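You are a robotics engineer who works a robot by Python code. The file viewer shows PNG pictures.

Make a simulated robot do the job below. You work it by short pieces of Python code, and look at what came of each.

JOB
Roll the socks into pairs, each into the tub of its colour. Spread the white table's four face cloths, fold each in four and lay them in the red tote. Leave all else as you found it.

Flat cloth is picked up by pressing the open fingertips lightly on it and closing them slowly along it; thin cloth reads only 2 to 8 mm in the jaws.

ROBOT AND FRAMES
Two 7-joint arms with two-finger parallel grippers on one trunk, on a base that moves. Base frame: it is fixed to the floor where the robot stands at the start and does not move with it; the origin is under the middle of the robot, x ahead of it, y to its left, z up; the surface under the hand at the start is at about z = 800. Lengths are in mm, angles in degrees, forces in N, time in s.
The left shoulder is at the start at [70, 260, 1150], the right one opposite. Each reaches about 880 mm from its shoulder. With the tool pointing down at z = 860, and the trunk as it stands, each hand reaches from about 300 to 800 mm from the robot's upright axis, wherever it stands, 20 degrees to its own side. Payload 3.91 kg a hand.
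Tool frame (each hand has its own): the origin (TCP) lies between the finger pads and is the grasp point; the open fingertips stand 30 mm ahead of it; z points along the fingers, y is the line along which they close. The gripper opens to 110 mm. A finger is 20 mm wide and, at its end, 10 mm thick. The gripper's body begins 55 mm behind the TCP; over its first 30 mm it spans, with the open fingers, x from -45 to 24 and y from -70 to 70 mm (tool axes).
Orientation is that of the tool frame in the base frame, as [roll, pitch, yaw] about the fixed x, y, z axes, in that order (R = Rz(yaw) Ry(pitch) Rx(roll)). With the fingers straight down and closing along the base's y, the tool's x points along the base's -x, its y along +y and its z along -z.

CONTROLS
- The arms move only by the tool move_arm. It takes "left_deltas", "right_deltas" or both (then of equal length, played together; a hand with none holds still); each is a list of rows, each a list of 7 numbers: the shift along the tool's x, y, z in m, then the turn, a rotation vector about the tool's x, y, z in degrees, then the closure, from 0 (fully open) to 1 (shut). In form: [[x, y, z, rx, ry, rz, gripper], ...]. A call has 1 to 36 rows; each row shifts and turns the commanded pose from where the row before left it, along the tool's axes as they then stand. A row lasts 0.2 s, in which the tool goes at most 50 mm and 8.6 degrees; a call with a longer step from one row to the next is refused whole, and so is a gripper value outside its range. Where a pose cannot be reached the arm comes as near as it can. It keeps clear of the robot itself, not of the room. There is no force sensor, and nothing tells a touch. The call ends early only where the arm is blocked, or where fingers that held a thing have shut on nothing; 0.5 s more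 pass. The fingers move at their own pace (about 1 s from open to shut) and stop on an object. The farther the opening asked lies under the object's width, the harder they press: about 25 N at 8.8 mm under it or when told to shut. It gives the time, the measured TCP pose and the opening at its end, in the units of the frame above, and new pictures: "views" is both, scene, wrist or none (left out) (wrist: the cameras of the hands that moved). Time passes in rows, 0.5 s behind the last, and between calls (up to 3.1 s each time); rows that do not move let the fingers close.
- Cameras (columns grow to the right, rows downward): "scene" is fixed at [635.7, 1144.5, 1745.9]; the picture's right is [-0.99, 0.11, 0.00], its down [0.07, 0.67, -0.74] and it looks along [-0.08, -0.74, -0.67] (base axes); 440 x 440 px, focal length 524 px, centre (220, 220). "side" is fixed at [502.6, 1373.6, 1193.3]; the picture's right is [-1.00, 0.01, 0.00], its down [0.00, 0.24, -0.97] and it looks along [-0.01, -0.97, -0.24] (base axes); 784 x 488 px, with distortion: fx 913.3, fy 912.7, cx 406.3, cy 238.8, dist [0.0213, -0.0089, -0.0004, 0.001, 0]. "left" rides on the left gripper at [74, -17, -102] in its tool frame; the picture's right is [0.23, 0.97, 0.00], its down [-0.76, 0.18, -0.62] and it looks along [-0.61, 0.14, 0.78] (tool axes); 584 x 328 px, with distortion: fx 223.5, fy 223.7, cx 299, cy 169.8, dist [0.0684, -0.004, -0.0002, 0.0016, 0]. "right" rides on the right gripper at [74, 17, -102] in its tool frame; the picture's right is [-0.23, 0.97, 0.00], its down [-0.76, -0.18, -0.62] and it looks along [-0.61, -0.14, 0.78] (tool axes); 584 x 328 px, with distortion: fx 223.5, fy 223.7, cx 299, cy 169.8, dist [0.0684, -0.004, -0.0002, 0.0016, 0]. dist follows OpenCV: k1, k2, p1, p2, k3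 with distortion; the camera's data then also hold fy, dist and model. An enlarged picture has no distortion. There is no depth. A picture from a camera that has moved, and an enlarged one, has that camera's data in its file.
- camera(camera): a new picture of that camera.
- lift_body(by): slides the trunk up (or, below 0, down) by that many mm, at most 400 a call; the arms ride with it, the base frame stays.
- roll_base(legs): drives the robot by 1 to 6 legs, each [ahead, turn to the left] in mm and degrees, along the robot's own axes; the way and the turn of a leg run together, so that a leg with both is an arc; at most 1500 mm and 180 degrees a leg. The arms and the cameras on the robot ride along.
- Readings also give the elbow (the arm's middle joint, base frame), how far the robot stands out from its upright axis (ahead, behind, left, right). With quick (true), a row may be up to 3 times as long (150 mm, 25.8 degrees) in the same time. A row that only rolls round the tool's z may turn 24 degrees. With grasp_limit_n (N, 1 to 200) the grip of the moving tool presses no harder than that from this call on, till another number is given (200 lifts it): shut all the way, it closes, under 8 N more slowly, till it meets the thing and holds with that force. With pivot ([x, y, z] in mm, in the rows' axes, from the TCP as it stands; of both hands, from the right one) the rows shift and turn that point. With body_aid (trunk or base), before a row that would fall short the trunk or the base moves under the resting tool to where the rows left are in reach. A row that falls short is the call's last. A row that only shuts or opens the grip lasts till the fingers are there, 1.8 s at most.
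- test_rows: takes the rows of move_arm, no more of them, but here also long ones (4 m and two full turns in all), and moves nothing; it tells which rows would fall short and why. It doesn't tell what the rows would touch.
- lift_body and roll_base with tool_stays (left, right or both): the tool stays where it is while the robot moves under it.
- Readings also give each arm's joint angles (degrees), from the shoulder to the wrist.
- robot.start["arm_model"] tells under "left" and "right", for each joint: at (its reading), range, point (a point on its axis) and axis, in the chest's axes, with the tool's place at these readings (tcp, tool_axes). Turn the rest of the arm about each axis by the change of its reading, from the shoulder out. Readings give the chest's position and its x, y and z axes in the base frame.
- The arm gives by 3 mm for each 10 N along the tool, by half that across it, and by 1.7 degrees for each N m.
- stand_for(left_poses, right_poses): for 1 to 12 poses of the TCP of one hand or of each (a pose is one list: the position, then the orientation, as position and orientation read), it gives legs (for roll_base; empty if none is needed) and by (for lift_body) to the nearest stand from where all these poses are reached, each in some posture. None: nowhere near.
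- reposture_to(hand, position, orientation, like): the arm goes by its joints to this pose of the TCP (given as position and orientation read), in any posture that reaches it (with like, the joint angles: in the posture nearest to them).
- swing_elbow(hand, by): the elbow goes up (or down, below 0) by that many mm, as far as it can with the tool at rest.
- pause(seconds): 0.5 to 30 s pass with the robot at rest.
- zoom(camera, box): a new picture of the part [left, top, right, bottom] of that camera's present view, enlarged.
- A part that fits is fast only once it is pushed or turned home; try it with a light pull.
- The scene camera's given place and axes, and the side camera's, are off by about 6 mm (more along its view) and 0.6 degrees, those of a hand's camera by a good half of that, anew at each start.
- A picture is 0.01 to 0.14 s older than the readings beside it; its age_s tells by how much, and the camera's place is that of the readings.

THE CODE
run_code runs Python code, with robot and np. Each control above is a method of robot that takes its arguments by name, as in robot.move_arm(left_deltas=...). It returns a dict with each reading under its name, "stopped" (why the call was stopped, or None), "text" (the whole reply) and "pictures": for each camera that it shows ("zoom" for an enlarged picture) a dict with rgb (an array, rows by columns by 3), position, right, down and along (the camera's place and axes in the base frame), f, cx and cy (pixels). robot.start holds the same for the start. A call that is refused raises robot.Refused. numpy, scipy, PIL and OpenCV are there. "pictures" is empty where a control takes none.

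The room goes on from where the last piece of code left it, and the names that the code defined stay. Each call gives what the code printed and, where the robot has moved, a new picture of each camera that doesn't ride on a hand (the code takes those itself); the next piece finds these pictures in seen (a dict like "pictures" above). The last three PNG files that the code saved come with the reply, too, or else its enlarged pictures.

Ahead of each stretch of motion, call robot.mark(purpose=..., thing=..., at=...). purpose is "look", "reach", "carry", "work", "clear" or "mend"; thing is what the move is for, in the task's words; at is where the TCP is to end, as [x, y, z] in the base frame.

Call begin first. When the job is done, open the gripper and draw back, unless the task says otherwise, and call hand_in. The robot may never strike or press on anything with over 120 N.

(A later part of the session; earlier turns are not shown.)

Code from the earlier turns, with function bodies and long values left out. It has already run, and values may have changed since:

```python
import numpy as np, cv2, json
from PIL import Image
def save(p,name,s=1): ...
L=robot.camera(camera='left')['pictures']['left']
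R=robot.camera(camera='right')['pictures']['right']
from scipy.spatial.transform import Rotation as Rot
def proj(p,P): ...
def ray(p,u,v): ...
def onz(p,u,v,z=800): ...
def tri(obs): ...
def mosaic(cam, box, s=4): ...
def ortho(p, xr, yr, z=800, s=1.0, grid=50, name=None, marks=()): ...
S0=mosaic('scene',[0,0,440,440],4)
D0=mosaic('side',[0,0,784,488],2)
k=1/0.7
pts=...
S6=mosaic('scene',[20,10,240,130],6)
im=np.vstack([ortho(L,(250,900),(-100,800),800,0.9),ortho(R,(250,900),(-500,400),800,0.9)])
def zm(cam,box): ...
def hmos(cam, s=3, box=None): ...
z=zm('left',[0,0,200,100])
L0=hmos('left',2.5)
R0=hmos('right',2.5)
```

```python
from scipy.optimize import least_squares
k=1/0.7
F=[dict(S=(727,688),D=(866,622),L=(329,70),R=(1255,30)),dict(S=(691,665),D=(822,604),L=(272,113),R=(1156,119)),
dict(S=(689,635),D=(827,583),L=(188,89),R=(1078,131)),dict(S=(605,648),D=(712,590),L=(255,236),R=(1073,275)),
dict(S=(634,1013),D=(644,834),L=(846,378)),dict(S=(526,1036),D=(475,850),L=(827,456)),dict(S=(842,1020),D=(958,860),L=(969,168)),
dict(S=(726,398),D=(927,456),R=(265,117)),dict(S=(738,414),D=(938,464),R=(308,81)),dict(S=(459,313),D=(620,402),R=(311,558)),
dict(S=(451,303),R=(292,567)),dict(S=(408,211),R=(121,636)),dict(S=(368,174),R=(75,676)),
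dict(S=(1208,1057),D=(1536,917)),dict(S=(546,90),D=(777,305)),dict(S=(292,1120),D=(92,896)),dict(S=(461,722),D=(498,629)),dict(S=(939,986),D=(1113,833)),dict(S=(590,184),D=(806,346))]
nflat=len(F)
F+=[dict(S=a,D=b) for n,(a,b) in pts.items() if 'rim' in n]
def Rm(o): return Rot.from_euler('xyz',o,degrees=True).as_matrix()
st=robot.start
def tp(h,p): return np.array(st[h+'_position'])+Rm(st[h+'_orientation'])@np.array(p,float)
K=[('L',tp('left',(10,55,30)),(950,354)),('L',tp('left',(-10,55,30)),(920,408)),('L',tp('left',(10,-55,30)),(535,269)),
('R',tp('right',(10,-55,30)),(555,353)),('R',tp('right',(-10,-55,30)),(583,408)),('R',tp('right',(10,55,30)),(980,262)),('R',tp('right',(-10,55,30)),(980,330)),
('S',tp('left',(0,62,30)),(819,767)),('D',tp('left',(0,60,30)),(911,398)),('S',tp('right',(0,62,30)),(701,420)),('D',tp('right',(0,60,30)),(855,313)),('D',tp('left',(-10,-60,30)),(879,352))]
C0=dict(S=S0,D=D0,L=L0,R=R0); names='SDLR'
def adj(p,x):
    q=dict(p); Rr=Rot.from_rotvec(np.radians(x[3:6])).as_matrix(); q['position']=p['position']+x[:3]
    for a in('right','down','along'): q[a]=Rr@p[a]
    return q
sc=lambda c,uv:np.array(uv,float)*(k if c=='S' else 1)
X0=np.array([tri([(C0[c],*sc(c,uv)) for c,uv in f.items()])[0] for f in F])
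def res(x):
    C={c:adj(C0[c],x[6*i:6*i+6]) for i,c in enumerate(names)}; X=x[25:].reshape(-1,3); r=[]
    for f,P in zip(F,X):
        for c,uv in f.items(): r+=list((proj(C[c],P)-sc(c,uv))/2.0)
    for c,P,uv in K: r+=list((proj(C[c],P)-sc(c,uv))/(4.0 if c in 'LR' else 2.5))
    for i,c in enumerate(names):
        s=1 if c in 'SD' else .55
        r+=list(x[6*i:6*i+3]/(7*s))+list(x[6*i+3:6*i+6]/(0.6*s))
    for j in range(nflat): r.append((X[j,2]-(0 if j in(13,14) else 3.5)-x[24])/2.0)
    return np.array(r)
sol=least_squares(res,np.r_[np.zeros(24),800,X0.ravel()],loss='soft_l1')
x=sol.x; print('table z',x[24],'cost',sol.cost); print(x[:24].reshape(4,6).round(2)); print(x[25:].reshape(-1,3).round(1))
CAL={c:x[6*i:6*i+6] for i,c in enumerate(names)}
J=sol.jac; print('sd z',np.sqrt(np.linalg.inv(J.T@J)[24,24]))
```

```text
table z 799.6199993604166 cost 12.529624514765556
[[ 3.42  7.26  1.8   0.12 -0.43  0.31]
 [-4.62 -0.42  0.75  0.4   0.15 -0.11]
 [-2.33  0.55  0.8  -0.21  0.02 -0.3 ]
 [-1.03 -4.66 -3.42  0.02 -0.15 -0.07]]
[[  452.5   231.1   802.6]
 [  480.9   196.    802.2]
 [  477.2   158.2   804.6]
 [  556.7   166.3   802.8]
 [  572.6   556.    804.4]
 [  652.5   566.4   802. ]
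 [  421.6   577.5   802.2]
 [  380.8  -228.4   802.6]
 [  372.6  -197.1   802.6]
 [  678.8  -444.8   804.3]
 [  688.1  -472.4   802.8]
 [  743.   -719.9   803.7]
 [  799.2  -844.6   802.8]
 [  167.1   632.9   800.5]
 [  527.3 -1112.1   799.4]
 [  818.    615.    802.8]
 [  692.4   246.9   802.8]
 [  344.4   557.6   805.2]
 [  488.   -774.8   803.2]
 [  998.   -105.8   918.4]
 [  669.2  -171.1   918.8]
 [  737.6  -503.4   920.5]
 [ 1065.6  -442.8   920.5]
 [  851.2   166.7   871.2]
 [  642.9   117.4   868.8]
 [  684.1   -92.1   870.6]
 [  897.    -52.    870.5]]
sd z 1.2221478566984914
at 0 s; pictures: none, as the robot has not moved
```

```python
from scipy.interpolate import PchipInterpolator, CubicSpline
from scipy.spatial.transform import Slerp, RotationSpline
AM=robot.start['arm_model']; TZ=800.0
def unit(v): v=np.asarray(v,float); return v/np.linalg.norm(v)
def rv(axis,deg): return Rot.from_rotvec(unit(axis)*np.radians(deg)).as_matrix()
Z=np.array([0,0,1.])
def dirv(a): return np.array([np.cos(np.radians(a)),np.sin(np.radians(a)),0])
def down(yaw): return rv(Z,yaw)@np.diag([-1.,1,-1])   # yaw 0: closes along base y, camera on the robot's side, looks along +x
def eul(R): return Rot.from_matrix(R).as_euler('xyz',degrees=True)
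def fk(h,q,full=False):
    m=AM[h]; R=np.eye(3); t=np.zeros(3); P=[];A=[]
    for i in range(7):
        a=unit(m['axis'][i]); p=np.array(m['point'][i]); P.append(R@p+t);A.append(R@a)
        th=np.radians(q[i]-m['at'][i]); Kx=np.array([[0,-a[2],a[1]],[a[2],0,-a[0]],[-a[1],a[0],0]])
        Ri=np.eye(3)+np.sin(th)*Kx+(1-np.cos(th))*Kx@Kx
        t=R@(p-Ri@p)+t; R=R@Ri
    p=R@np.array(m['tcp'])+t; Rt=R@np.array(m['tool_axes']).T
    return (p,Rt,np.array(P),np.array(A)) if full else (p,Rt)
def ik(h,p,R,q0,chest):
    cp,cR=chest; pl=cR.T@(np.array(p)-cp); Rl=cR.T@R; rg=np.array(AM[h]['range']); q=np.clip(np.array(q0,float),rg[:,0]+3,rg[:,1]-3)
    def f(q):
        a,b=fk(h,q); return np.r_[a-pl,Rot.from_matrix(b@Rl.T).as_rotvec()*200,(q-q0)*0.01]
    s=least_squares(f,q,bounds=(rg[:,0]+2,rg[:,1]-2),max_nfev=60); return s.x,np.linalg.norm(s.fun[:6])
HS=('left','right'); last=dict(robot.start); CMD={}
def meas(h,r=None):
    r=r or last; return np.array(r[h+'_position'],float),Rm(r[h+'_orientation'])
def sync(hs=HS):
    for h in hs:
        p,R=meas(h); CMD[h]=[p,R,CMD[h][2] if h in CMD else 110.]
sync()
def chest(): return np.array(last['chest position']),np.array(last['chest axes']).T
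def upd(r):
    for k_,v in r.items():
        if k_!='pictures': last[k_]=v
def status():
    for h in HS:
        p,R=meas(h); print(h,p,'err',(p-CMD[h][0]).round(1),'rot err %.1f'%np.degrees(Rot.from_matrix(R@CMD[h][1].T).magnitude()),'w',last[h+'_gripper_width'],'q',np.round(last[h+'_joint angles']).astype(int).tolist())
    print('t',last['time_s'],'base',last['robot x, y, heading'],'chest z',last['chest position'][2],'stopped',last['stopped'])
def path(h,wps,start=None):
    # wps: (n rows, pos, R, opening mm); None keeps the former value. Smooth, overshoot-free interpolation, easing in and out
    p,R,w=start or CMD[h]; T=[0];Ps=[p];Rs=[R];Ws=[w]
    for n,pp,RR,ww in wps:
        T.append(T[-1]+n);Ps.append(Ps[-1] if pp is None else np.array(pp,float));Rs.append(Rs[-1] if RR is None else RR);Ws.append(Ws[-1] if ww is None else ww)
    T=np.array(T,float); t=np.arange(1,int(round(T[-1]))+1)
    Tp=np.r_[-1,T,T[-1]+1]; pad=lambda a:np.concatenate([a[:1],a,a[-1:]])
    P=PchipInterpolator(Tp,pad(np.array(Ps)))(t); W=np.interp(t,T,Ws)
    O=Slerp(T,Rot.from_matrix(np.array(Rs)))(np.clip(t,0,T[-1])).as_matrix()
    return [(P[i],O[i],float(W[i])) for i in range(len(t))]
def torows(h,poses,start=None):
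    p,R,w=start or CMD[h]; rows=[]
    for pp,RR,ww in poses:
        rows.append([*(R.T@(pp-p)/1000),*Rot.from_matrix(R.T@RR).as_rotvec(degrees=True),float(np.clip(1-ww/110,0,1))]); p,R=pp,RR
    return [[float(a) for a in r] for r in rows]
def dens(P,lim=(49.,8.5)):
    # subdivide rows that are too long, in step for both hands
    n=max(len(v) for v in P.values()); P={h:list(v)+[v[-1]]*(n-len(v)) for h,v in P.items()}; out={h:[] for h in P}; prev={h:tuple(CMD[h]) for h in P}
    for i in range(n):
        m=1
        for h in P:
            r=Rot.from_matrix(prev[h][1].T@P[h][i][1]).as_rotvec(degrees=True)
            m=max(m,int(np.ceil(np.linalg.norm(P[h][i][0]-prev[h][0])/lim[0])),int(np.ceil(np.linalg.norm(r)/(lim[1] if np.linalg.norm(r[:2])>1e-3 else max(lim[1],20)))))
        for h in P:
            a,b=prev[h],P[h][i]; r=Rot.from_matrix(a[1].T@b[1]).as_rotvec()
            for j in range(1,m+1): out[h].append((a[0]+(b[0]-a[0])*j/m,a[1]@Rot.from_rotvec(r*j/m).as_matrix(),a[2]+(b[2]-a[2])*j/m))
            prev[h]=b
    return out
def play(left=None,right=None,test=False,views=None,**kw):
    P=dens({h:v for h,v in(('left',left),('right',right)) if v},(149.,25.) if kw.get('quick') else (49.,8.5)); n=len(next(iter(P.values())))
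    if test:
        stp=int(np.ceil(n/36)); r=robot.test_rows(**{h+'_deltas':torows(h,v[::-1][::stp][::-1]) for h,v in P.items()}); print(n,'rows:',r['text']); return r
    nc=int(np.ceil(n/36)); sz=int(np.ceil(n/nc))
    for i in range(0,n,sz):
        a={h+'_deltas':torows(h,v[i:i+sz]) for h,v in P.items()}
        if views and i+sz>=n: a['views']=views
        r=robot.move_arm(**a,**kw); upd(r)
        for h,v in P.items(): CMD[h]=list(v[i:i+sz][-1])
        if r['stopped']: print('STOPPED',r['text']); sync(list(P)); raise RuntimeError('stopped')
    return r
def go(left=None,right=None,**kw): return play(path('left',left) if left else None,path('right',right) if right else None,**kw)
def calh(p,h):
    x=CAL[h[0].upper()]; R0_=Rm(robot.start[h+'_orientation']); A=meas(h)[1]@R0_.T
    return adj(p,np.r_[A@x[:3],A@x[3:]])
def hcam(h): return calh(robot.camera(camera=h)['pictures'][h],h)
def hzoom(h,box): return calh(zm(h,box),h)
def scene(box=(0,0,440,440),s=4): return adj(mosaic('scene',list(box),s),CAL['S'])
def side(box=(0,0,784,488),s=2): return adj(mosaic('side',list(box),s),CAL['D'])
def look(cam,P,half=120):
    # one enlarged picture of a fixed camera round the point P
    b=adj(robot.start['pictures'][cam],CAL['S' if cam=='scene' else 'D']); H,W=b['rgb'].shape[:2]
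    u,v=proj(b,P); r=half*b['f']/((np.array(P)-b['position'])@b['along']); rw=r*W/H
    u=np.clip(u,rw,W-rw);v=np.clip(v,r,H-r)
    return adj(zm(cam,[int(u-rw),int(v-r),int(u+rw),int(v+r)]),CAL['S' if cam=='scene' else 'D'])
S0c=adj(S0,CAL['S']);D0c=adj(D0,CAL['D'])
ortho(S0c,(230,950),(-300,700),803,1.4,name='a.png')
for h in HS: print(h,fk(h,AM[h]['at'],True)[2])
# reach map with the tool down
for h in HS:
  for cz in (1150,1050):
    print(h,cz)
    for x_ in (800,700,600,500,400,300):
        print(x_,''.join('#' if ik(h,(x_,y_,830),down(0),np.array(AM[h]['at']),(np.array([0,0,cz]),np.eye(3)))[1]<2 else '.' for y_ in range(800,-801,-100)))
```

```text
left [[6.980e+01 1.875e+02 1.000e-01]
 [6.980e+01 2.599e+02 1.000e-01]
 [1.058e+02 3.460e+02 6.480e+01]
 [2.192e+02 5.375e+02 2.117e+02]
 [4.158e+02 4.262e+02 1.504e+02]
 [4.432e+02 4.516e+02 8.250e+01]
 [4.432e+02 4.517e+02 2.750e+01]]
right [[ 6.980e+01 -1.881e+02  0.000e+00]
 [ 6.980e+01 -2.604e+02  0.000e+00]
 [ 1.474e+02 -2.454e+02  8.160e+01]
 [ 3.409e+02 -1.871e+02  2.556e+02]
 [ 4.161e+02 -1.640e+01  1.140e+02]
 [ 4.566e+02  3.000e-01  5.010e+01]
 [ 4.566e+02  2.000e-01 -4.900e+00]]
left 1150
800 .................
700 .................
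600 .................
500 ..###............
400 .####............
300 #####............
left 1050
800 .................
700 .................
600 ..##.............
500 .#####...........
400 #####............
300 ####.............
right 1150
800 .................
700 .................
600 .................
500 ........#........
400 .......###.......
300 .......###.......
right 1050
800 .................
700 .................
600 .................
500 .......###.......
400 .......####......
300 .......##........
at 0 s; pictures: a.png
```

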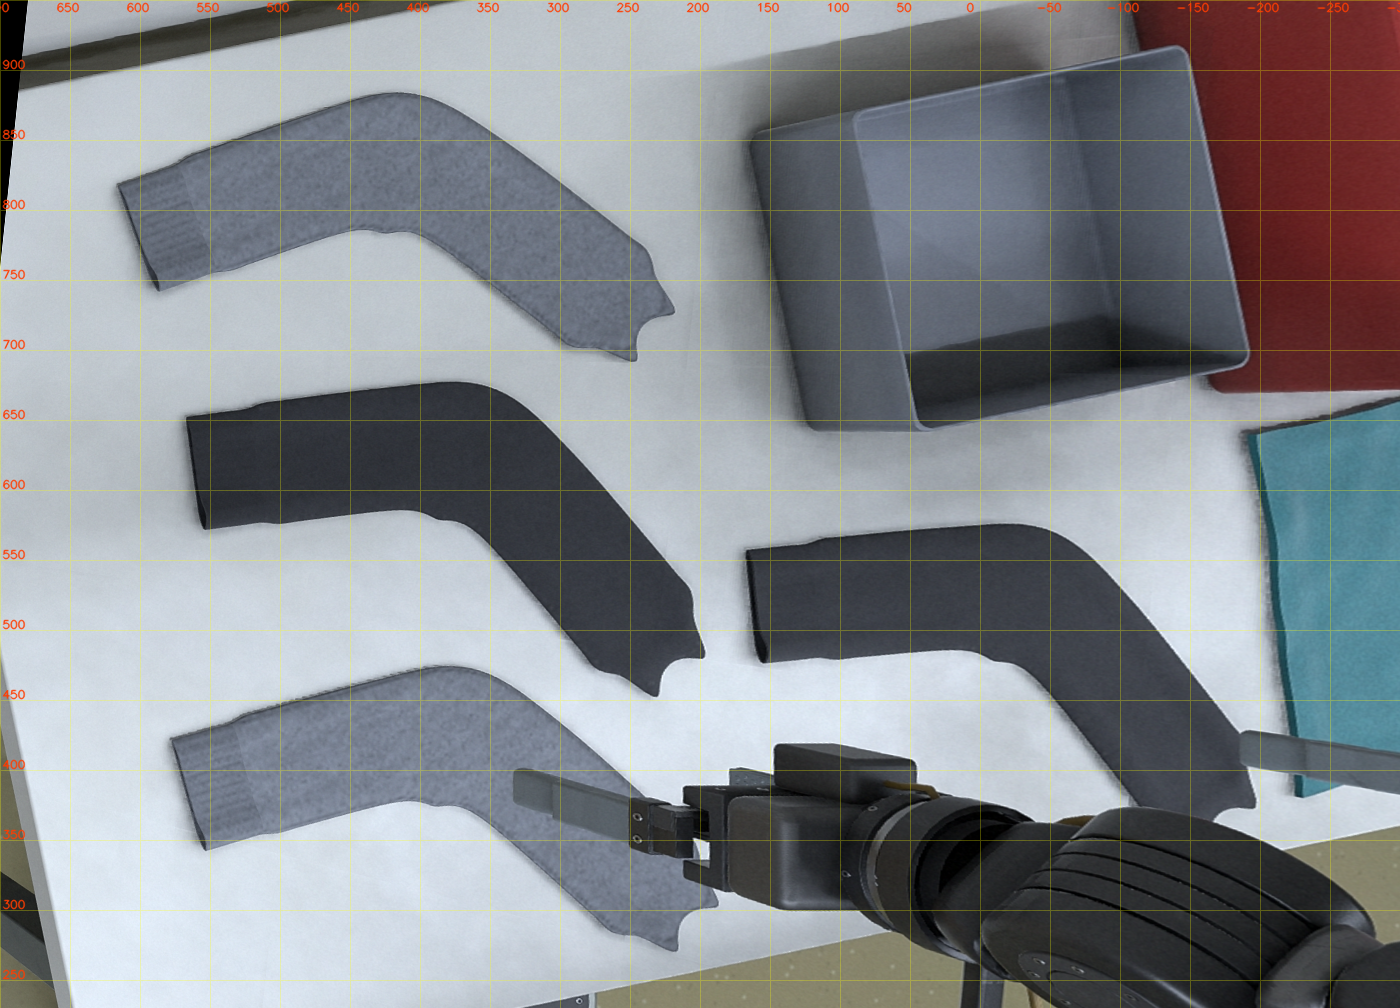

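```python
def ik(h,p,R,q0,chest,it=60,mid=0.0):
    cp,cR=chest; pl=cR.T@(np.array(p,float)-cp); Rl=cR.T@R; rg=np.array(AM[h]['range']); lo,hi=rg[:,0]+1.5,rg[:,1]-1.5; q=np.clip(np.array(q0,float),lo,hi)
    for i in range(it):
        a,b,P,A=fk(h,q,True); e=np.r_[pl-a,Rot.from_matrix(Rl@b.T).as_rotvec()*250]; en=np.linalg.norm(e)
        if en<0.3 and (mid==0 or i>25): break
        J=np.vstack([np.cross(A,a-P).T,A.T*250]); free=np.ones(7,bool)
        if en>80: e=e*80/en
        for _ in range(3):
            Jf=J*free; Ji=Jf.T@np.linalg.inv(Jf@Jf.T+np.eye(6)*(8**2)); dq=np.degrees(Ji@e)
            if mid and i<=22:
                g=-((q-(lo+hi)/2)/((hi-lo)/2))**5*mid*free; dq=dq+(np.eye(7)-Ji@Jf)@g
            bad=((q+dq<lo)&(q<=lo+1e-6))|((q+dq>hi)&(q>=hi-1e-6))
            if not (bad&free).any(): break
            free&=~bad
        q=np.clip(q+dq,lo,hi)
    return q,en
def margin(h,q): rg=np.array(AM[h]['range']); return np.minimum(q-rg[:,0],rg[:,1]-q).min()
rng=np.random.default_rng(0)
def iks(h,p,R,ch,n=25):
    rg=np.array(AM[h]['range']); out=[]
    for i in range(n):
        q,e=ik(h,p,R,rng.uniform(rg[:,0],rg[:,1]),ch,80,15)
        if e<1 and not any(np.abs(q-o).max()<30 for o in out): out.append(q)
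    return sorted(out,key=lambda q:-margin(h,q))
ch=(np.array([0,0,1150.]),np.eye(3))
for h,s in(('left',1),('right',-1)):
    for yaw in (0,90,-90,180):
        for q in iks(h,(520,150*s,830),down(yaw),ch)[:4]: print(h,yaw,q.round(0),'m %.0f'%margin(h,q),'elbow',(fk(h,q,True)[2][3]+ch[0]).round(0))
for h in HS:
  for cz in (1150,1050):
    print(h,cz)
    for x_ in (800,700,600,500,400,300):
        print(x_,''.join('#' if ik(h,(x_,y_,830),down(0),np.array(AM[h]['at']),(np.array([0,0,cz]),np.eye(3)),80,10)[1]<2 else '.' for y_ in range(800,-801,-100)))
```

```text
left 0 [  94.   20. -108.   97.  -73.    2.  167.] m 5 elbow [ 436.  358. 1165.]
left 90 [ 102.   16. -123.   99.  -59.    7.  -99.] m 24 elbow [ 436.  339. 1210.]
left -90 [  97.   18. -114.   98.  -68.    4.   79.] m 16 elbow [ 437.  352. 1183.]
left 180 [  98.   18. -115.   98.  -66.    4.  -11.] m 18 elbow [ 437.  350. 1188.]
right 0 [  94.   19. -108.   97.  -73.    2.  167.] m 5 elbow [ 436. -359. 1165.]
right 90 [  98.   18. -115.   98.  -67.    4.   79.] m 17 elbow [ 437. -351. 1185.]
right -90 [  98.   18. -115.   98.  -66.    4. -101.] m 18 elbow [ 437. -351. 1188.]
right 180 [  97.   18. -114.   98.  -67.    4.  -11.] m 17 elbow [ 437. -352. 1185.]
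left 1150
800 .................
700 .................
600 .................
500 ..###............
400 .#####...........
300 #####............
left 1050
800 .................
700 .................
600 ..###............
500 .#####...........
400 #####............
300 ####.............
right 1150
800 .................
700 .................
600 .................
500 ........#........
400 .......###.......
300 .......###.......
right 1050
800 .................
700 .................
600 .................
500 .......###.......
400 .......####......
300 .......##........
at 0 s; pictures: none, as the robot has not moved
```

```python
QN=np.array([98,18,-115,98,-60,10,0.])
for h,yaw in(('left',-90),('right',-90),('right',180)):
  for cz in (1150,1080):
    print(h,yaw,cz)
    for x_ in (800,750,700,600,500,400,300):
        s=''
        for y_ in range(800,-801,-100):
            q0=QN.copy(); q0[6]=(yaw%360-180)*(1 if h=='left' else -1)
            q,e=ik(h,(x_,y_,830),down(yaw),q0,(np.array([0,0,cz]),np.eye(3)),70,10)
            s+='.' if e>2 else str(min(9,int(margin(h,q)/5)))
        print(x_,s)
r=robot.stand_for(left_poses=[[775,580,830,*eul(down(-75))]],right_poses=[[740,265,830,*eul(down(-125))]]);print(r['text'])
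r=robot.stand_for(left_poses=[[610,530,830,*eul(down(-85))],[520,130,830,*eul(down(-85))]],right_poses=[[500,240,830,*eul(down(-135))],[400,-160,830,*eul(down(-135))]]);print(r['text'])
```

```text
left -90 1150
800 .................
750 .................
700 .....11..........
600 ..2222332........
500 .222223330.......
400 1111223331.......
300 11100..020.......
left -90 1080
800 .................
750 .................
700 .....11..........
600 ..1122232........
500 .001123331.......
400 0000122331.......
300 .43....020.......
right -90 1150
800 .................
750 .................
700 ..........01.....
600 ........2333320..
500 .......03333220..
400 .......13332211..
300 .......020..00123
right -90 1080
800 .................
750 .................
700 ..........10.....
600 ........233322...
500 .......03332210..
400 .......14322100..
300 .......020....21.
right 180 1150
800 .................
750 .................
700 ..........11.....
600 ........2332222..
500 .......033322222.
400 .......1333221111
300 .......020..00111
right 180 1080
800 .................
750 .................
700 ..........11.....
600 ........2322211..
500 .......033321100.
400 .......1432210000
300 .......020....44.
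legs: [[0.0, 45.0], [318.2, 0.0], [0.0, -45.0]]
by: 0.0
legs: [[0.0, 45.0], [212.1, 0.0], [0.0, -45.0]]
by: 200.0
at 0 s; pictures: scene, side
```

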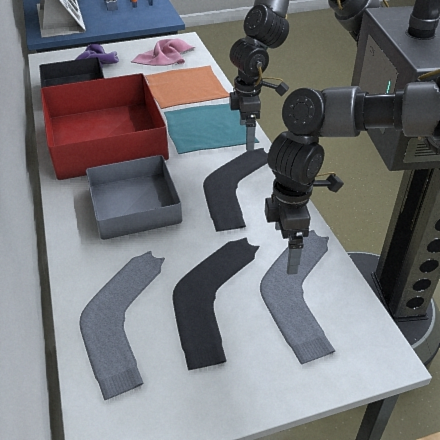

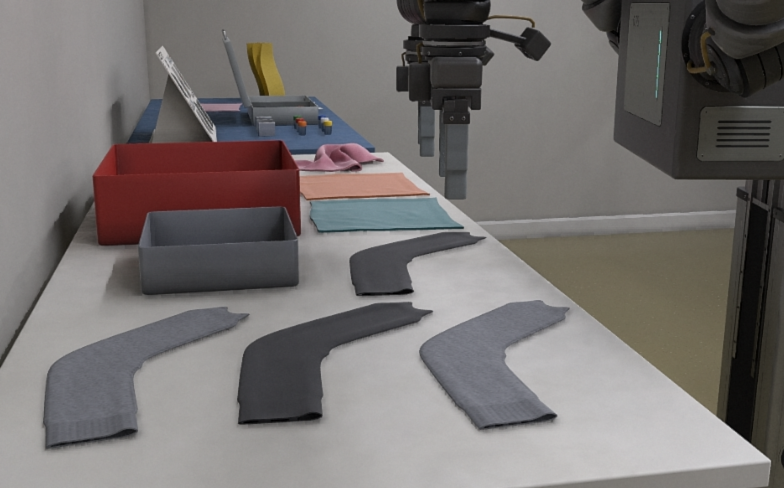

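```python
TA=11.66; U=dirv(TA); V=dirv(TA+90)
def uv(p): return np.array([p[0]*U[0]+p[1]*U[1],p[0]*V[0]+p[1]*V[1]])
def xy(u,v,z=TZ): return u*U+v*V+z*Z
k=1/0.7
for n,(a,b) in {'chest front-left-bottom':((1092,477),(1350,358)),'chest front-right-bottom':((985,235),(1227,278))}.items(): print(n,tri([(S0c,a[0]*k,a[1]*k),(D0c,*b)]))
for z in (0,100,200,250,300): print(z,'base rim',onz(S0c,975*k,708*k,z).round(0),onz(S0c,1228*k,900*k,z).round(0),onz(S0c,1150*k,968*k,z).round(0),'col',onz(S0c,1042*k,765*k,z).round(0),onz(S0c,1103*k,900*k,z).round(0),onz(S0c,1200*k,892*k,z).round(0))
for z in (500,600,650,700,750): print('leg',z,uv(onz(S0c,1030*k,1132*k,z)).round(0),uv(onz(S0c,1117*k,1105*k,z)).round(0))
print('corners',uv((167,633)),uv((527,-1112)))
for n,p in dict(red=(998,-106),red2=(669,-171),red3=(738,-503),red4=(1066,-443),g1=(851,167),g2=(643,117),g3=(684,-92),g4=(897,-52)).items(): print(n,uv(p).round(0))
for a in((111,182),(277,161)): print('black tub rim',uv(onz(S0c,a[0]*k,a[1]*k,870)).round(0))
save(scene((300,100,440,440),3),'a.png')
```

```text
chest front-left-bottom (array([126.95846383, 168.12580249, 967.0868137 ]), [0.008095190191058522, 0.008095190190851675])
chest front-right-bottom (array([  99.0874055 , -279.99150414,  959.03734396]), [8.101653258509879, 8.101653258509874])
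0 base rim [-105. -463.   -0.] [-361.  -47.    0.] [-207.   53.    0.] col [-175. -330.    0.] [-181.  -66.   -0.] [-326.  -65.    0.]
100 base rim [ -62. -371.  100.] [-304.   22.  100.] [-158.  116.  100.] col [-129. -245.  100.] [-134.    4.  100.] [-271.    5.  100.]
200 base rim [ -20. -278.  200.] [-247.   90.  200.] [-110.  179.  200.] col [ -82. -160.  200.] [-87.  73. 200.] [-216.   74.  200.]
250 base rim [   1. -232.  250.] [-218.  124.  250.] [-86. 210. 250.] col [ -59. -118.  250.] [-64. 108. 250.] [-188.  109.  250.]
300 base rim [  23. -186.  300.] [-189.  159.  300.] [-61. 242. 300.] col [-35. -75. 300.] [-40. 143. 300.] [-161.  144.  300.]
leg 500 [309. 472.] [220. 473.]
leg 600 [353. 514.] [271. 515.]
leg 650 [375. 535.] [297. 536.]
leg 700 [397. 556.] [322. 557.]
leg 750 [419. 578.] [348. 578.]
corners [291.48540323 586.18619883] [  291.38567911 -1195.56153585]
red [ 956. -306.]
red2 [ 621. -303.]
red3 [ 621. -642.]
red4 [ 954. -649.]
g1 [867.  -8.]
g2 [653. -15.]
g3 [ 651. -228.]
g4 [ 868. -232.]
black tub rim [ 956. -929.]
black tub rim [ 740. -923.]
at 0 s; pictures: a.png
```

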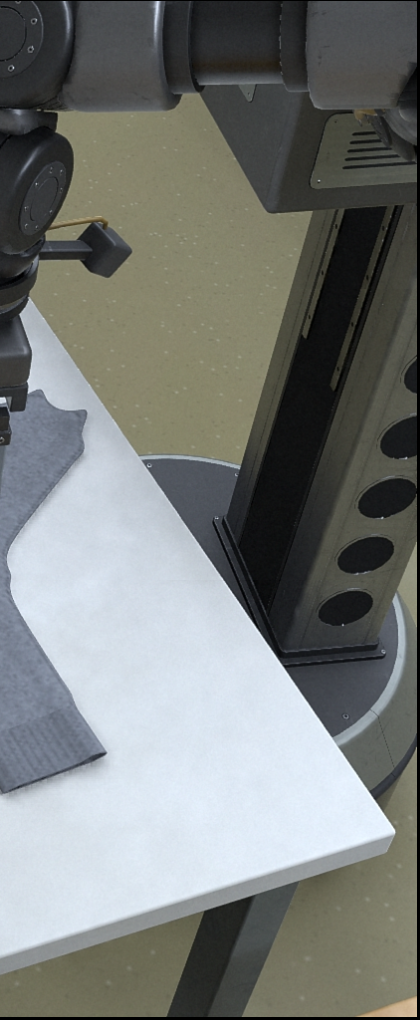

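```python
def stand(u,v,hd,cz=1150): p=xy(u,v,cz); return (p,rv(Z,hd))
def rollR(phi,th,flip=0): return rv(np.cross(Z,dirv(phi)),th)@down(phi+90+flip)
def best(h,p,R,ch,q0=None):
    if q0 is None:
        q0=QN.copy(); xl=ch[1].T@R[:,0]; yaw=np.degrees(np.arctan2(-xl[1],-xl[0])); q0[6]=(yaw%360-180)*(1 if h=='left' else -1)
    q,e=ik(h,p,R,q0,ch,60,10); return (margin(h,q) if e<1.5 else -e),q
spots=[((310,228),50),((400,335),50),((425,400),90),((392,530),104)]
def ev(h,ch):
    o=[]
    for (x_,y_),phi in spots:
        for th in(-35,55):
            R=rollR(phi,th); o.append(best(h,np.array([x_,y_,825])-25*R[:,2],R,ch)[0])
    return np.array(o)
out=[]
for h in HS:
  for u_ in(-100,0,100):
    for v_ in(100,200,300):
      for hd in(-10,12,30,50):
        for cz in(1150,1250):
          o=ev(h,stand(u_,v_,hd,cz)); out.append((o.min(),h,u_,v_,hd,cz,o.round(0)))
for o in sorted(out,key=lambda a:-a[0])[:14]: print(o)
```

```text
(np.float64(3.3017889167779373), 'left', -100, 200, -10, 1250, array([ 3., 35.,  5., 27.,  4., 52.,  4., 52.]))
(np.float64(2.860392217884481), 'left', -100, 100, -10, 1250, array([ 4., 32.,  5., 17.,  4., 49.,  3., 48.]))
(np.float64(2.637914604513597), 'left', -100, 200, -10, 1150, array([ 6., 34.,  7., 25.,  5., 49.,  3., 49.]))
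(np.float64(1.5), 'left', -100, 100, -10, 1150, array([ 7., 29.,  6., 20.,  4., 43.,  2., 50.]))
(np.float64(-2.209954619878797), 'left', -100, 100, 12, 1150, array([ 2., 27.,  8., -2.,  3., 36.,  2., 38.]))
(np.float64(-7.823404003907205), 'left', 0, 100, -10, 1150, array([-8., 22., -6., 22.,  5., 36.,  2., 43.]))
(np.float64(-8.994920017025338), 'left', 0, 100, -10, 1250, array([-9., 35., -5., 27.,  5., 48.,  2., 46.]))
(np.float64(-14.185595801042934), 'left', -100, 300, -10, 1150, array([-14.,  36.,   6.,  30.,   3.,  51.,   4.,  41.]))
(np.float64(-17.08508118481342), 'left', -100, 100, 12, 1250, array([  2.,  28.,   6., -17.,   2.,  35.,   2.,  39.]))
(np.float64(-18.52518281917143), 'left', -100, 300, -10, 1250, array([-19.,  37.,   4.,  29.,   2.,  53.,   4.,  53.]))
(np.float64(-18.772836566448703), 'left', 0, 200, -10, 1150, array([-19.,  27.,   8.,  30.,   8.,  30.,   4.,  30.]))
(np.float64(-25.47109028427823), 'left', 0, 200, -10, 1250, array([-25.,  40.,   4.,  32.,   6.,  42.,   5.,  42.]))
(np.float64(-35.36044503233894), 'left', 0, 100, 12, 1150, array([-35.,  29.,   7.,  24.,   7.,  39.,   5.,  41.]))
(np.float64(-40.405509205402915), 'left', 0, 100, 12, 1250, array([-40.,  29.,   4.,  21.,   4.,  43.,   5.,  48.]))
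at 0 s; pictures: none, as the robot has not moved
```

```python
def maxlean(h,p,phi,ch):
    q=None; m=0
    for th in range(0,91,10):
        R=rv(np.cross(Z,dirv(phi)),th)@down(180); a,q=best(h,np.array(p)-25*R[:,2],R,ch,q)
        if a<4: return th-10
    return 90
for cz in(1150,1280):
  ch=(np.array([0,0,cz]),np.eye(3)); print('chest',cz,' lean toward 0,45,...315')
  for x_ in(380,480,580):
    print(x_,' | '.join('y%d: '%y_+' '.join('%3d'%maxlean('left',(x_,y_,830),phi,ch) for phi in range(0,360,45)) for y_ in(-50,100,250,400)))
```

```text
chest 1150  lean toward 0,45,...315
380 y-50:  50  90  90  70  10   0   0  10 | y100:  60  90  90  10  20  20  30  40 | y250:  50  90  90   0   0   0  50  50 | y400:  40  50  90  90  10  10  30  30
480 y-50:  20  90  90  90  30  10   0  10 | y100:  30  90  90  90  40  30  30  30 | y250:  30  60  90  90  40  40  40  30 | y400:  30  40  90  90  90  30  30  20
580 y-50:   0  50  90  90  50   0   0   0 | y100:  20  60  90  90  50  40  20  10 | y250:  20  30  90  90  90  40  30  20 | y400:  10  20  80  90  90  40  30  10
chest 1280  lean toward 0,45,...315
380 y-50:  30  90  90  90  20  10   0  10 | y100:  50  90  90  90  20  20  30  40 | y250:  50  90  90  90  50  20  30  40 | y400:  40  50  90  90  90  30  30  40
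480 y-50:  10  70  90  90  30  10   0   0 | y100:  30  70  90  90  40  30  20  30 | y250:  30  50  90  90  90  30  30  30 | y400:  30  40  80  90  90  40  30  30
580 y-50: -10 -10 -10 -10 -10 -10 -10 -10 | y100:  10  30  90  90  90  30  10  10 | y250:  20  30  80  90  90  40  20  20 | y400:  10  20  50  90  90  90  30  20
at 0 s; pictures: none, as the robot has not moved
```

```python
def drive(legs,**kw):
    b0=np.array(last['robot x, y, heading']); c0=chest()
    r=robot.roll_base(legs=[[float(a),float(b)] for a,b in legs],**kw); upd(r); c1=chest()
    if 'tool_stays' in kw: sync()
    else:
        A=c1[1]@c0[1].T
        for h in HS: CMD[h][0]=c1[0]+A@(CMD[h][0]-c0[0]); CMD[h][1]=A@CMD[h][1]
    return r
def legs_to(x,y,hd,back=False):
    bx,by,bh=last['robot x, y, heading']; d=np.hypot(x-bx,y-by); a=np.degrees(np.arctan2(y-by,x-bx))+(180 if back else 0); w=lambda t:(t+180)%360-180
    return [[0,w(a-bh)],[-d if back else d,0],[0,w(hd-a)]]
def mark(purpose,thing,at): robot.mark(purpose=purpose,thing=thing,at=[float(a) for a in at])
mark('reach','far grey sock',(798,549,831))
r=drive(legs_to(123,245,8)); status(); print(r['text'])
```

```text
left [ 511.3  742.4 1041.9] err [-0.   0.3 -0.3] rot err 0.0 w 109.9 q [-29, 131, 27, 112, -68, 29, 137]
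right [ 576.9  294.9 1009.8] err [-0.2  0.1 -0.5] rot err 0.0 w 109.9 q [136, -8, -131, 104, -34, 34, -158]
t 7.3 base [125.0, 237.9, 6.7] chest z 1150.3 stopped None
time_s: 7.3
left_position: [511.3, 742.4, 1041.9]
left_orientation: [179.9, 0.0, -173.2]
left_gripper_width: 109.9
left_joint angles: [-29.1, 130.7, 27.3, 111.7, -68.0, 28.7, 137.3]
left_elbow: [279.0, 800.0, 1362.0]
right_position: [576.9, 294.9, 1009.8]
right_orientation: [-179.9, 0.0, -173.3]
right_gripper_width: 109.9
right_joint angles: [136.3, -7.6, -130.8, 104.4, -33.9, 34.4, -157.6]
right_elbow: [484.0, 95.0, 1405.0]
trunk travel left (down, up): [-660.0, 280.0]
robot x, y, heading: [125.0, 237.9, 6.7]
stands out: [510.0, 280.0, 620.0, 320.0]
chest position: [123.5, 241.4, 1150.3]
chest axes: [[0.9932, 0.1165, 0.0001], [-0.1165, 0.9932, -0.0009], [-0.0002, 0.0009, 1.0]]
at 7 s; pictures: scene, side
```

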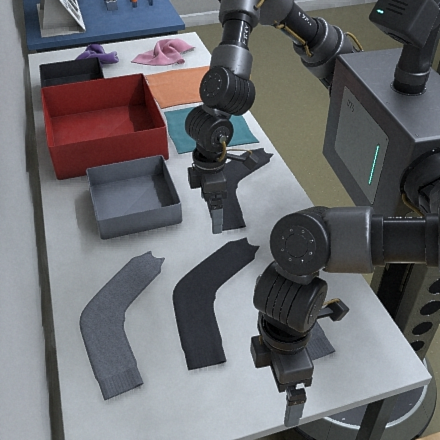

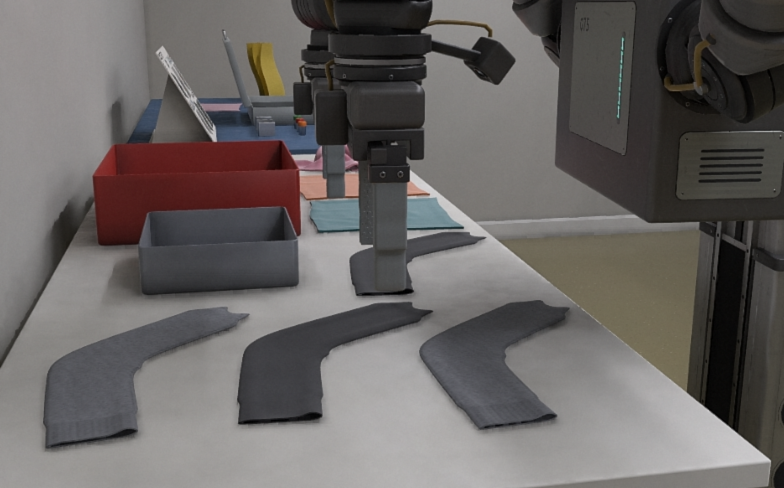

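```python
def track(h,poses,q=None,ch=None,pr=4):
    q=np.array(last[h+'_joint angles']) if q is None else q; ch=ch or chest(); worst=99
    for i,(p,R,w) in enumerate(poses):
        q,e=ik(h,p,R,q,ch,40,1.0); m=margin(h,q) if e<1.5 else -e; worst=min(worst,m)
        if pr and(i%pr==0 or i==len(poses)-1): print(i,q.round(0),'m %.0f'%m,'elb',(ch[0]+ch[1]@fk(h,q,True)[2][3]).round(0))
    return worst,q
gL=np.array([798,549,831.]);gR=np.array([748,280,831.])
pl=path('left',[(15,gL+[0,0,60],down(-71),48)]);pr_=path('right',[(15,gR+[0,0,60],down(-127),48)])
track('left',pl+path('left',[(3,gL,None,None)],pl[-1]));track('right',pr_+path('right',[(3,gR,None,None)],pr_[-1]))
play(pl+path('left',[(3,gL,None,None)],pl[-1]),pr_+path('right',[(3,gR,None,None)],pr_[-1]),test=True);
```

```text
0 [-29. 132.  26. 111. -66.  29. 133.] m 15 elb [ 283.  796. 1366.]
4 [-43. 141.  31. 104. -58.  28. 119.] m 6 elb [ 363.  756. 1356.]
8 [-64. 146.  54.  89. -64.  20.  97.] m -34 elb [ 440.  735. 1274.]
12 [-64. 146.  48.  91. -46.  16.  82.] m -118 elb [ 440.  737. 1271.]
16 [-64. 146.  42.  94. -37.  13.  73.] m -148 elb [ 440.  739. 1268.]
17 [-64. 146.  40.  94. -35.  12.  74.] m -155 elb [ 439.  739. 1268.]
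0 [ 134.   -6. -127.  104.  -40.   34. -151.] m 17 elb [ 497.   87. 1395.]
4 [ 122.   -3. -120.   95.  -56.   29. -128.] m 20 elb [ 545.   73. 1335.]
8 [ 111.   -3. -120.   77.  -64.   27. -108.] m 20 elb [ 573.   81. 1269.]
12 [ 102.   -7. -120.   58.  -69.   27.  -88.] m 15 elb [ 580.  103. 1216.]
16 [  96.   -8. -120.   51.  -69.   24.  -74.] m 15 elb [ 582.  113. 1173.]
17 [  94.   -8. -120.   50.  -68.   23.  -75.] m 15 elb [ 582.  115. 1161.]
33 rows: left hand would fall short: row 17, 18, 19, 20, 21, 22, 23, 24, 25, 26, 27, 28, 30, 32, 33 (row 17: joint 1, 2 at its end (1 is at the shoulder); short by 19.0 mm and 3.0 degrees; another posture of the arm reaches the last pose; with body_aid the robot looks for a place from which the rows are in reach)
at 7 s; pictures: scene, side
```

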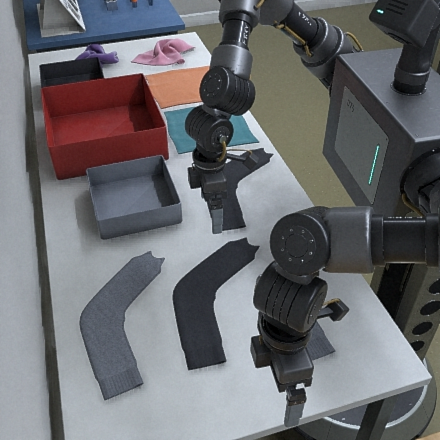

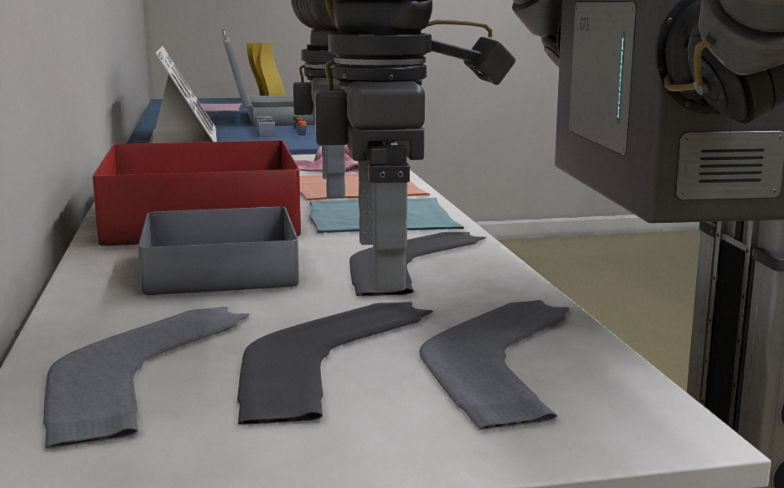

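```python
pm=np.array([690,585,960.]); a,q=best('left',pm,down(-71),chest()); print(a,q)
mark('reach','far grey sock',gL)
r=robot.reposture_to(hand='left',position=pm.tolist(),orientation=eul(down(-71)).tolist(),like=q.tolist()); upd(r); CMD['left']=[pm,down(-71),110.]; status()
```

```text
12.1712998777665 [ 113.32737254   25.61342278 -122.1605787    81.27512965  -71.82870012
   23.87835381   65.86070696]
left [689.7 585.8 959.7] err [-0.3  0.8 -0.3] rot err 0.2 w 109.9 q [112, 26, -119, 81, -75, 22, 65]
right [ 577.3  294.8 1009.6] err [ 0.2 -0.  -0.7] rot err 0.1 w 109.9 q [136, -8, -131, 104, -34, 34, -158]
t 12.6 base [125.0, 237.9, 6.7] chest z 1150.3 stopped None
at 13 s; pictures: scene, side
```

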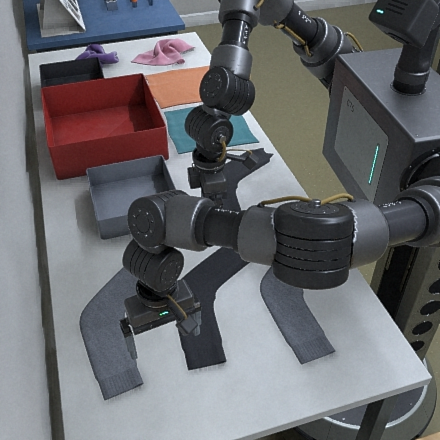

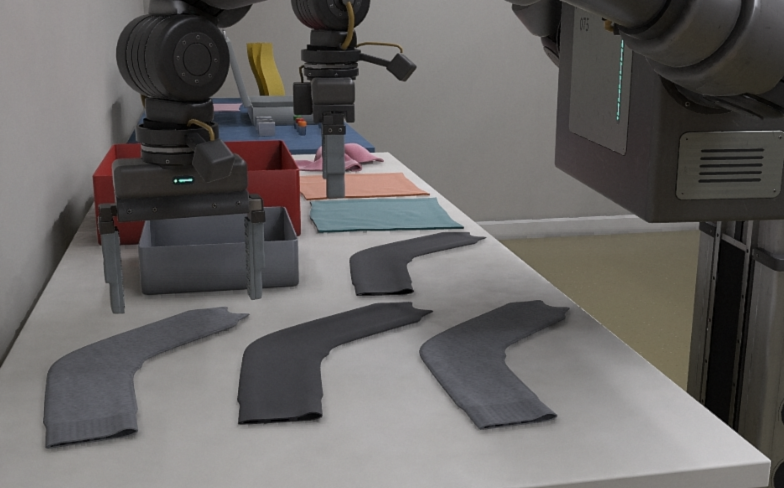

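```python
def hpics(hs=HS,s=1.6,name='h.png'):
    P={h:hcam(h) for h in hs}; save(np.vstack([P[h]['rgb'] for h in hs]),name,s); return P
mark('reach','far grey sock',gL)
go([(8,None,None,None),(8,gL+[0,0,35],down(-71),48)],[(16,gR+[0,0,35],down(-127),48)]); status()
H=hpics()
save(np.hstack([ortho(H['left'],(680,900),(380,680),803,2,marks=[gL]),ortho(H['right'],(640,860),(120,420),803,2,marks=[gR])]),'a.png')
```

```text
left [798.4 549.5 866.3] err [0.4 0.5 0.3] rot err 0.1 w 47.9 q [95, -1, -141, 28, -65, 46, 50]
right [747.9 280.3 865.2] err [-0.1  0.3 -0.8] rot err 0.2 w 47.9 q [100, -8, -124, 55, -65, 28, -70]
t 16.8 base [125.0, 237.9, 6.7] chest z 1149.3 stopped None
at 17 s; pictures: scene, side, h.png, a.png
```

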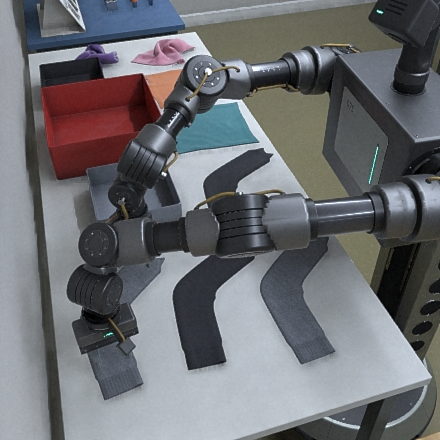

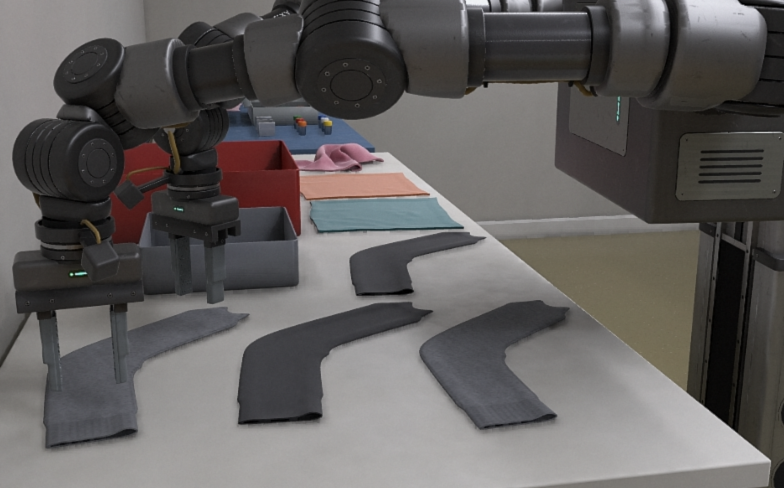

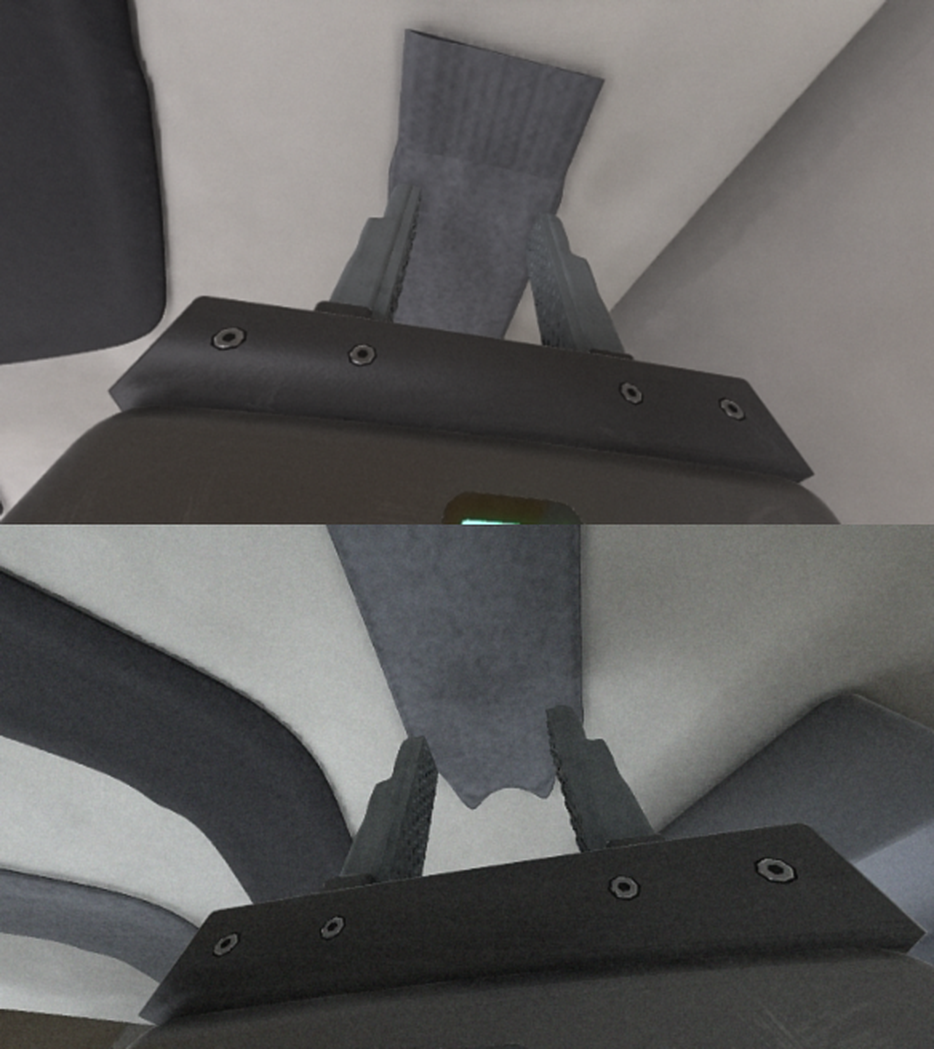

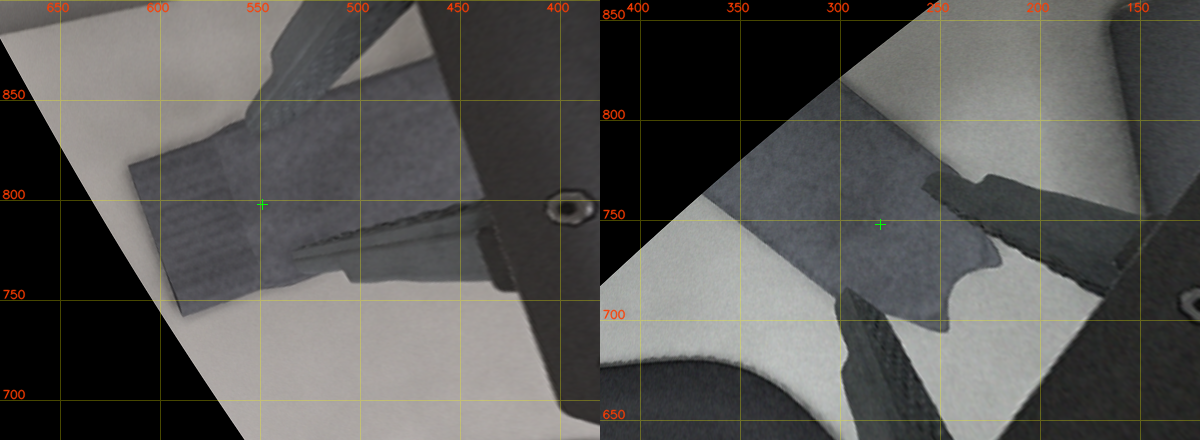

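```python
mark('reach','far grey sock',gL)
go([(5,gL,None,None),(1,None,None,None),(8,None,None,0),(1,None,None,None)],[(5,gR,None,None),(1,None,None,None),(8,None,None,0),(1,None,None,None)]); status()
H=hpics()
save(look('side',(790,430,830),130),'a.png')
```

```text
left [797.5 548.7 833.1] err [-0.5 -0.3  2.1] rot err 0.3 w 7.3 q [91, -1, -142, 26, -62, 46, 51]
right [747.8 279.8 832.1] err [-0.2 -0.2  1.1] rot err 0.1 w 3.8 q [96, -9, -126, 52, -63, 26, -71]
t 27.1 base [125.0, 237.9, 6.7] chest z 1149.3 stopped None
at 27 s; pictures: scene, side, h.png, a.png
```

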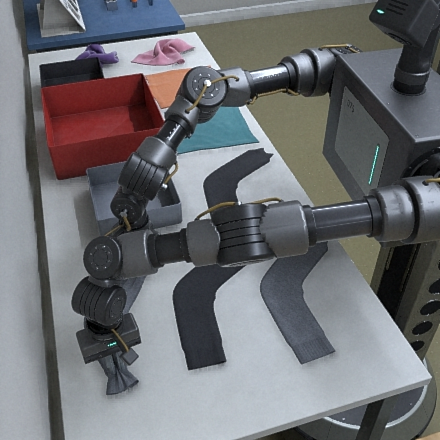

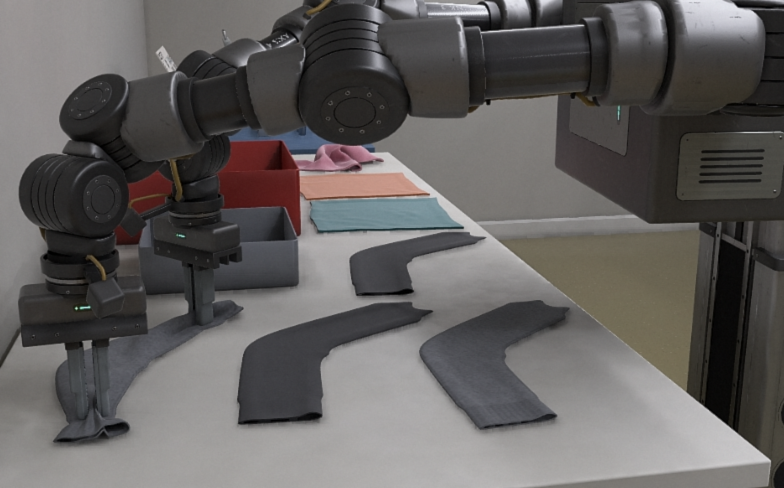

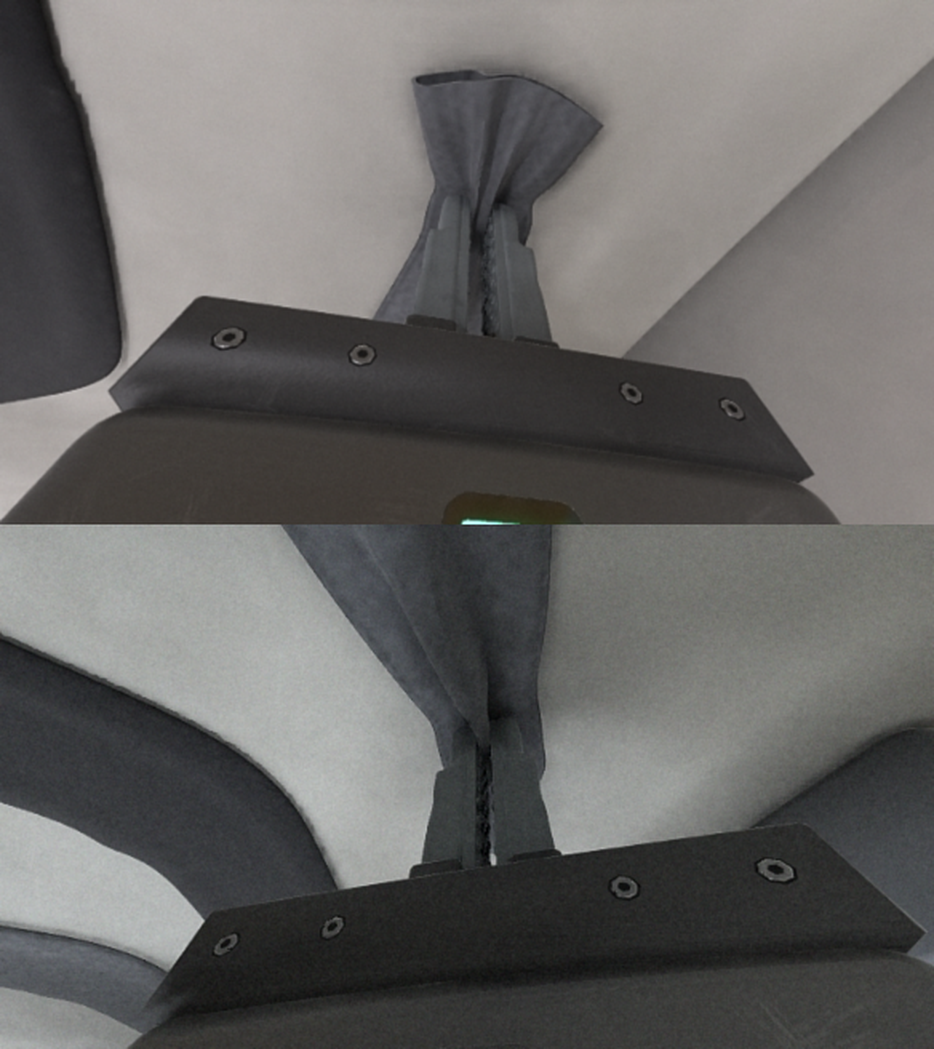

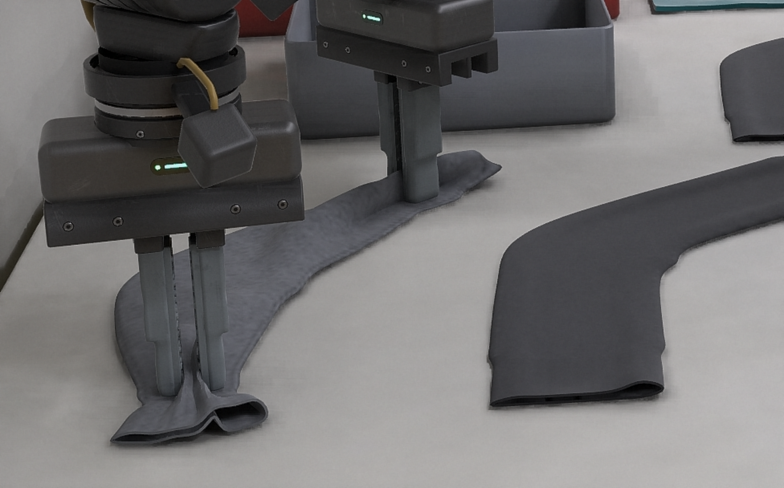

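```python
def rigid(A,B):
    A=np.array(A,float);B=np.array(B,float);a=A.mean(0);b=B.mean(0);Hm=(A-a).T@(B-b);th=np.degrees(np.arctan2(Hm[0,1]-Hm[1,0],Hm[0,0]+Hm[1,1]))
    R=rv(Z,th); t=np.r_[b,0]-R@np.r_[a,0]; return th,R,t,np.abs((np.c_[A,np.zeros(len(A))]@R.T+t)[:,:2]-B).max()
th,Rg,tg,e=rigid([(818,616),(742,588),(694,246),(727,220)],[(422,578),(344,555),(272,217),(303,188)]); tL=Rg@gL+tg;tR=Rg@gR+tg; print(th,e,tL,tR)
mark('carry','far grey sock',tL)
d=np.array([-90,0,135.])
go([(3,gL+[-10,0,50],None,None),(5,gL+d,None,None)],[(3,gR+[-10,0,50],None,None),(5,gR+d,None,None)])
r=drive([[-230,0]]); status()
save(look('side',(500,400,880),150),'a.png');H=hpics()
```

```text
-4.034052588684891 0.7731984111813404 [397.12024609 511.9632698  831.        ] [328.32015192 247.14720714 831.        ]
left [477.6 521.9 965.6] err [ 0.2 -0.5  0. ] rot err 0.2 w 7.3 q [113, 20, -123, 77, -71, 26, 68]
right [428.3 253.2 964.7] err [ 0.7 -0.2 -0.9] rot err 0.1 w 3.8 q [113, 0, -113, 85, -69, 25, -51]
t 31.6 base [-105.4, 213.9, 6.7] chest z 1150.0 stopped None
at 32 s; pictures: scene, side, a.png, h.png
```

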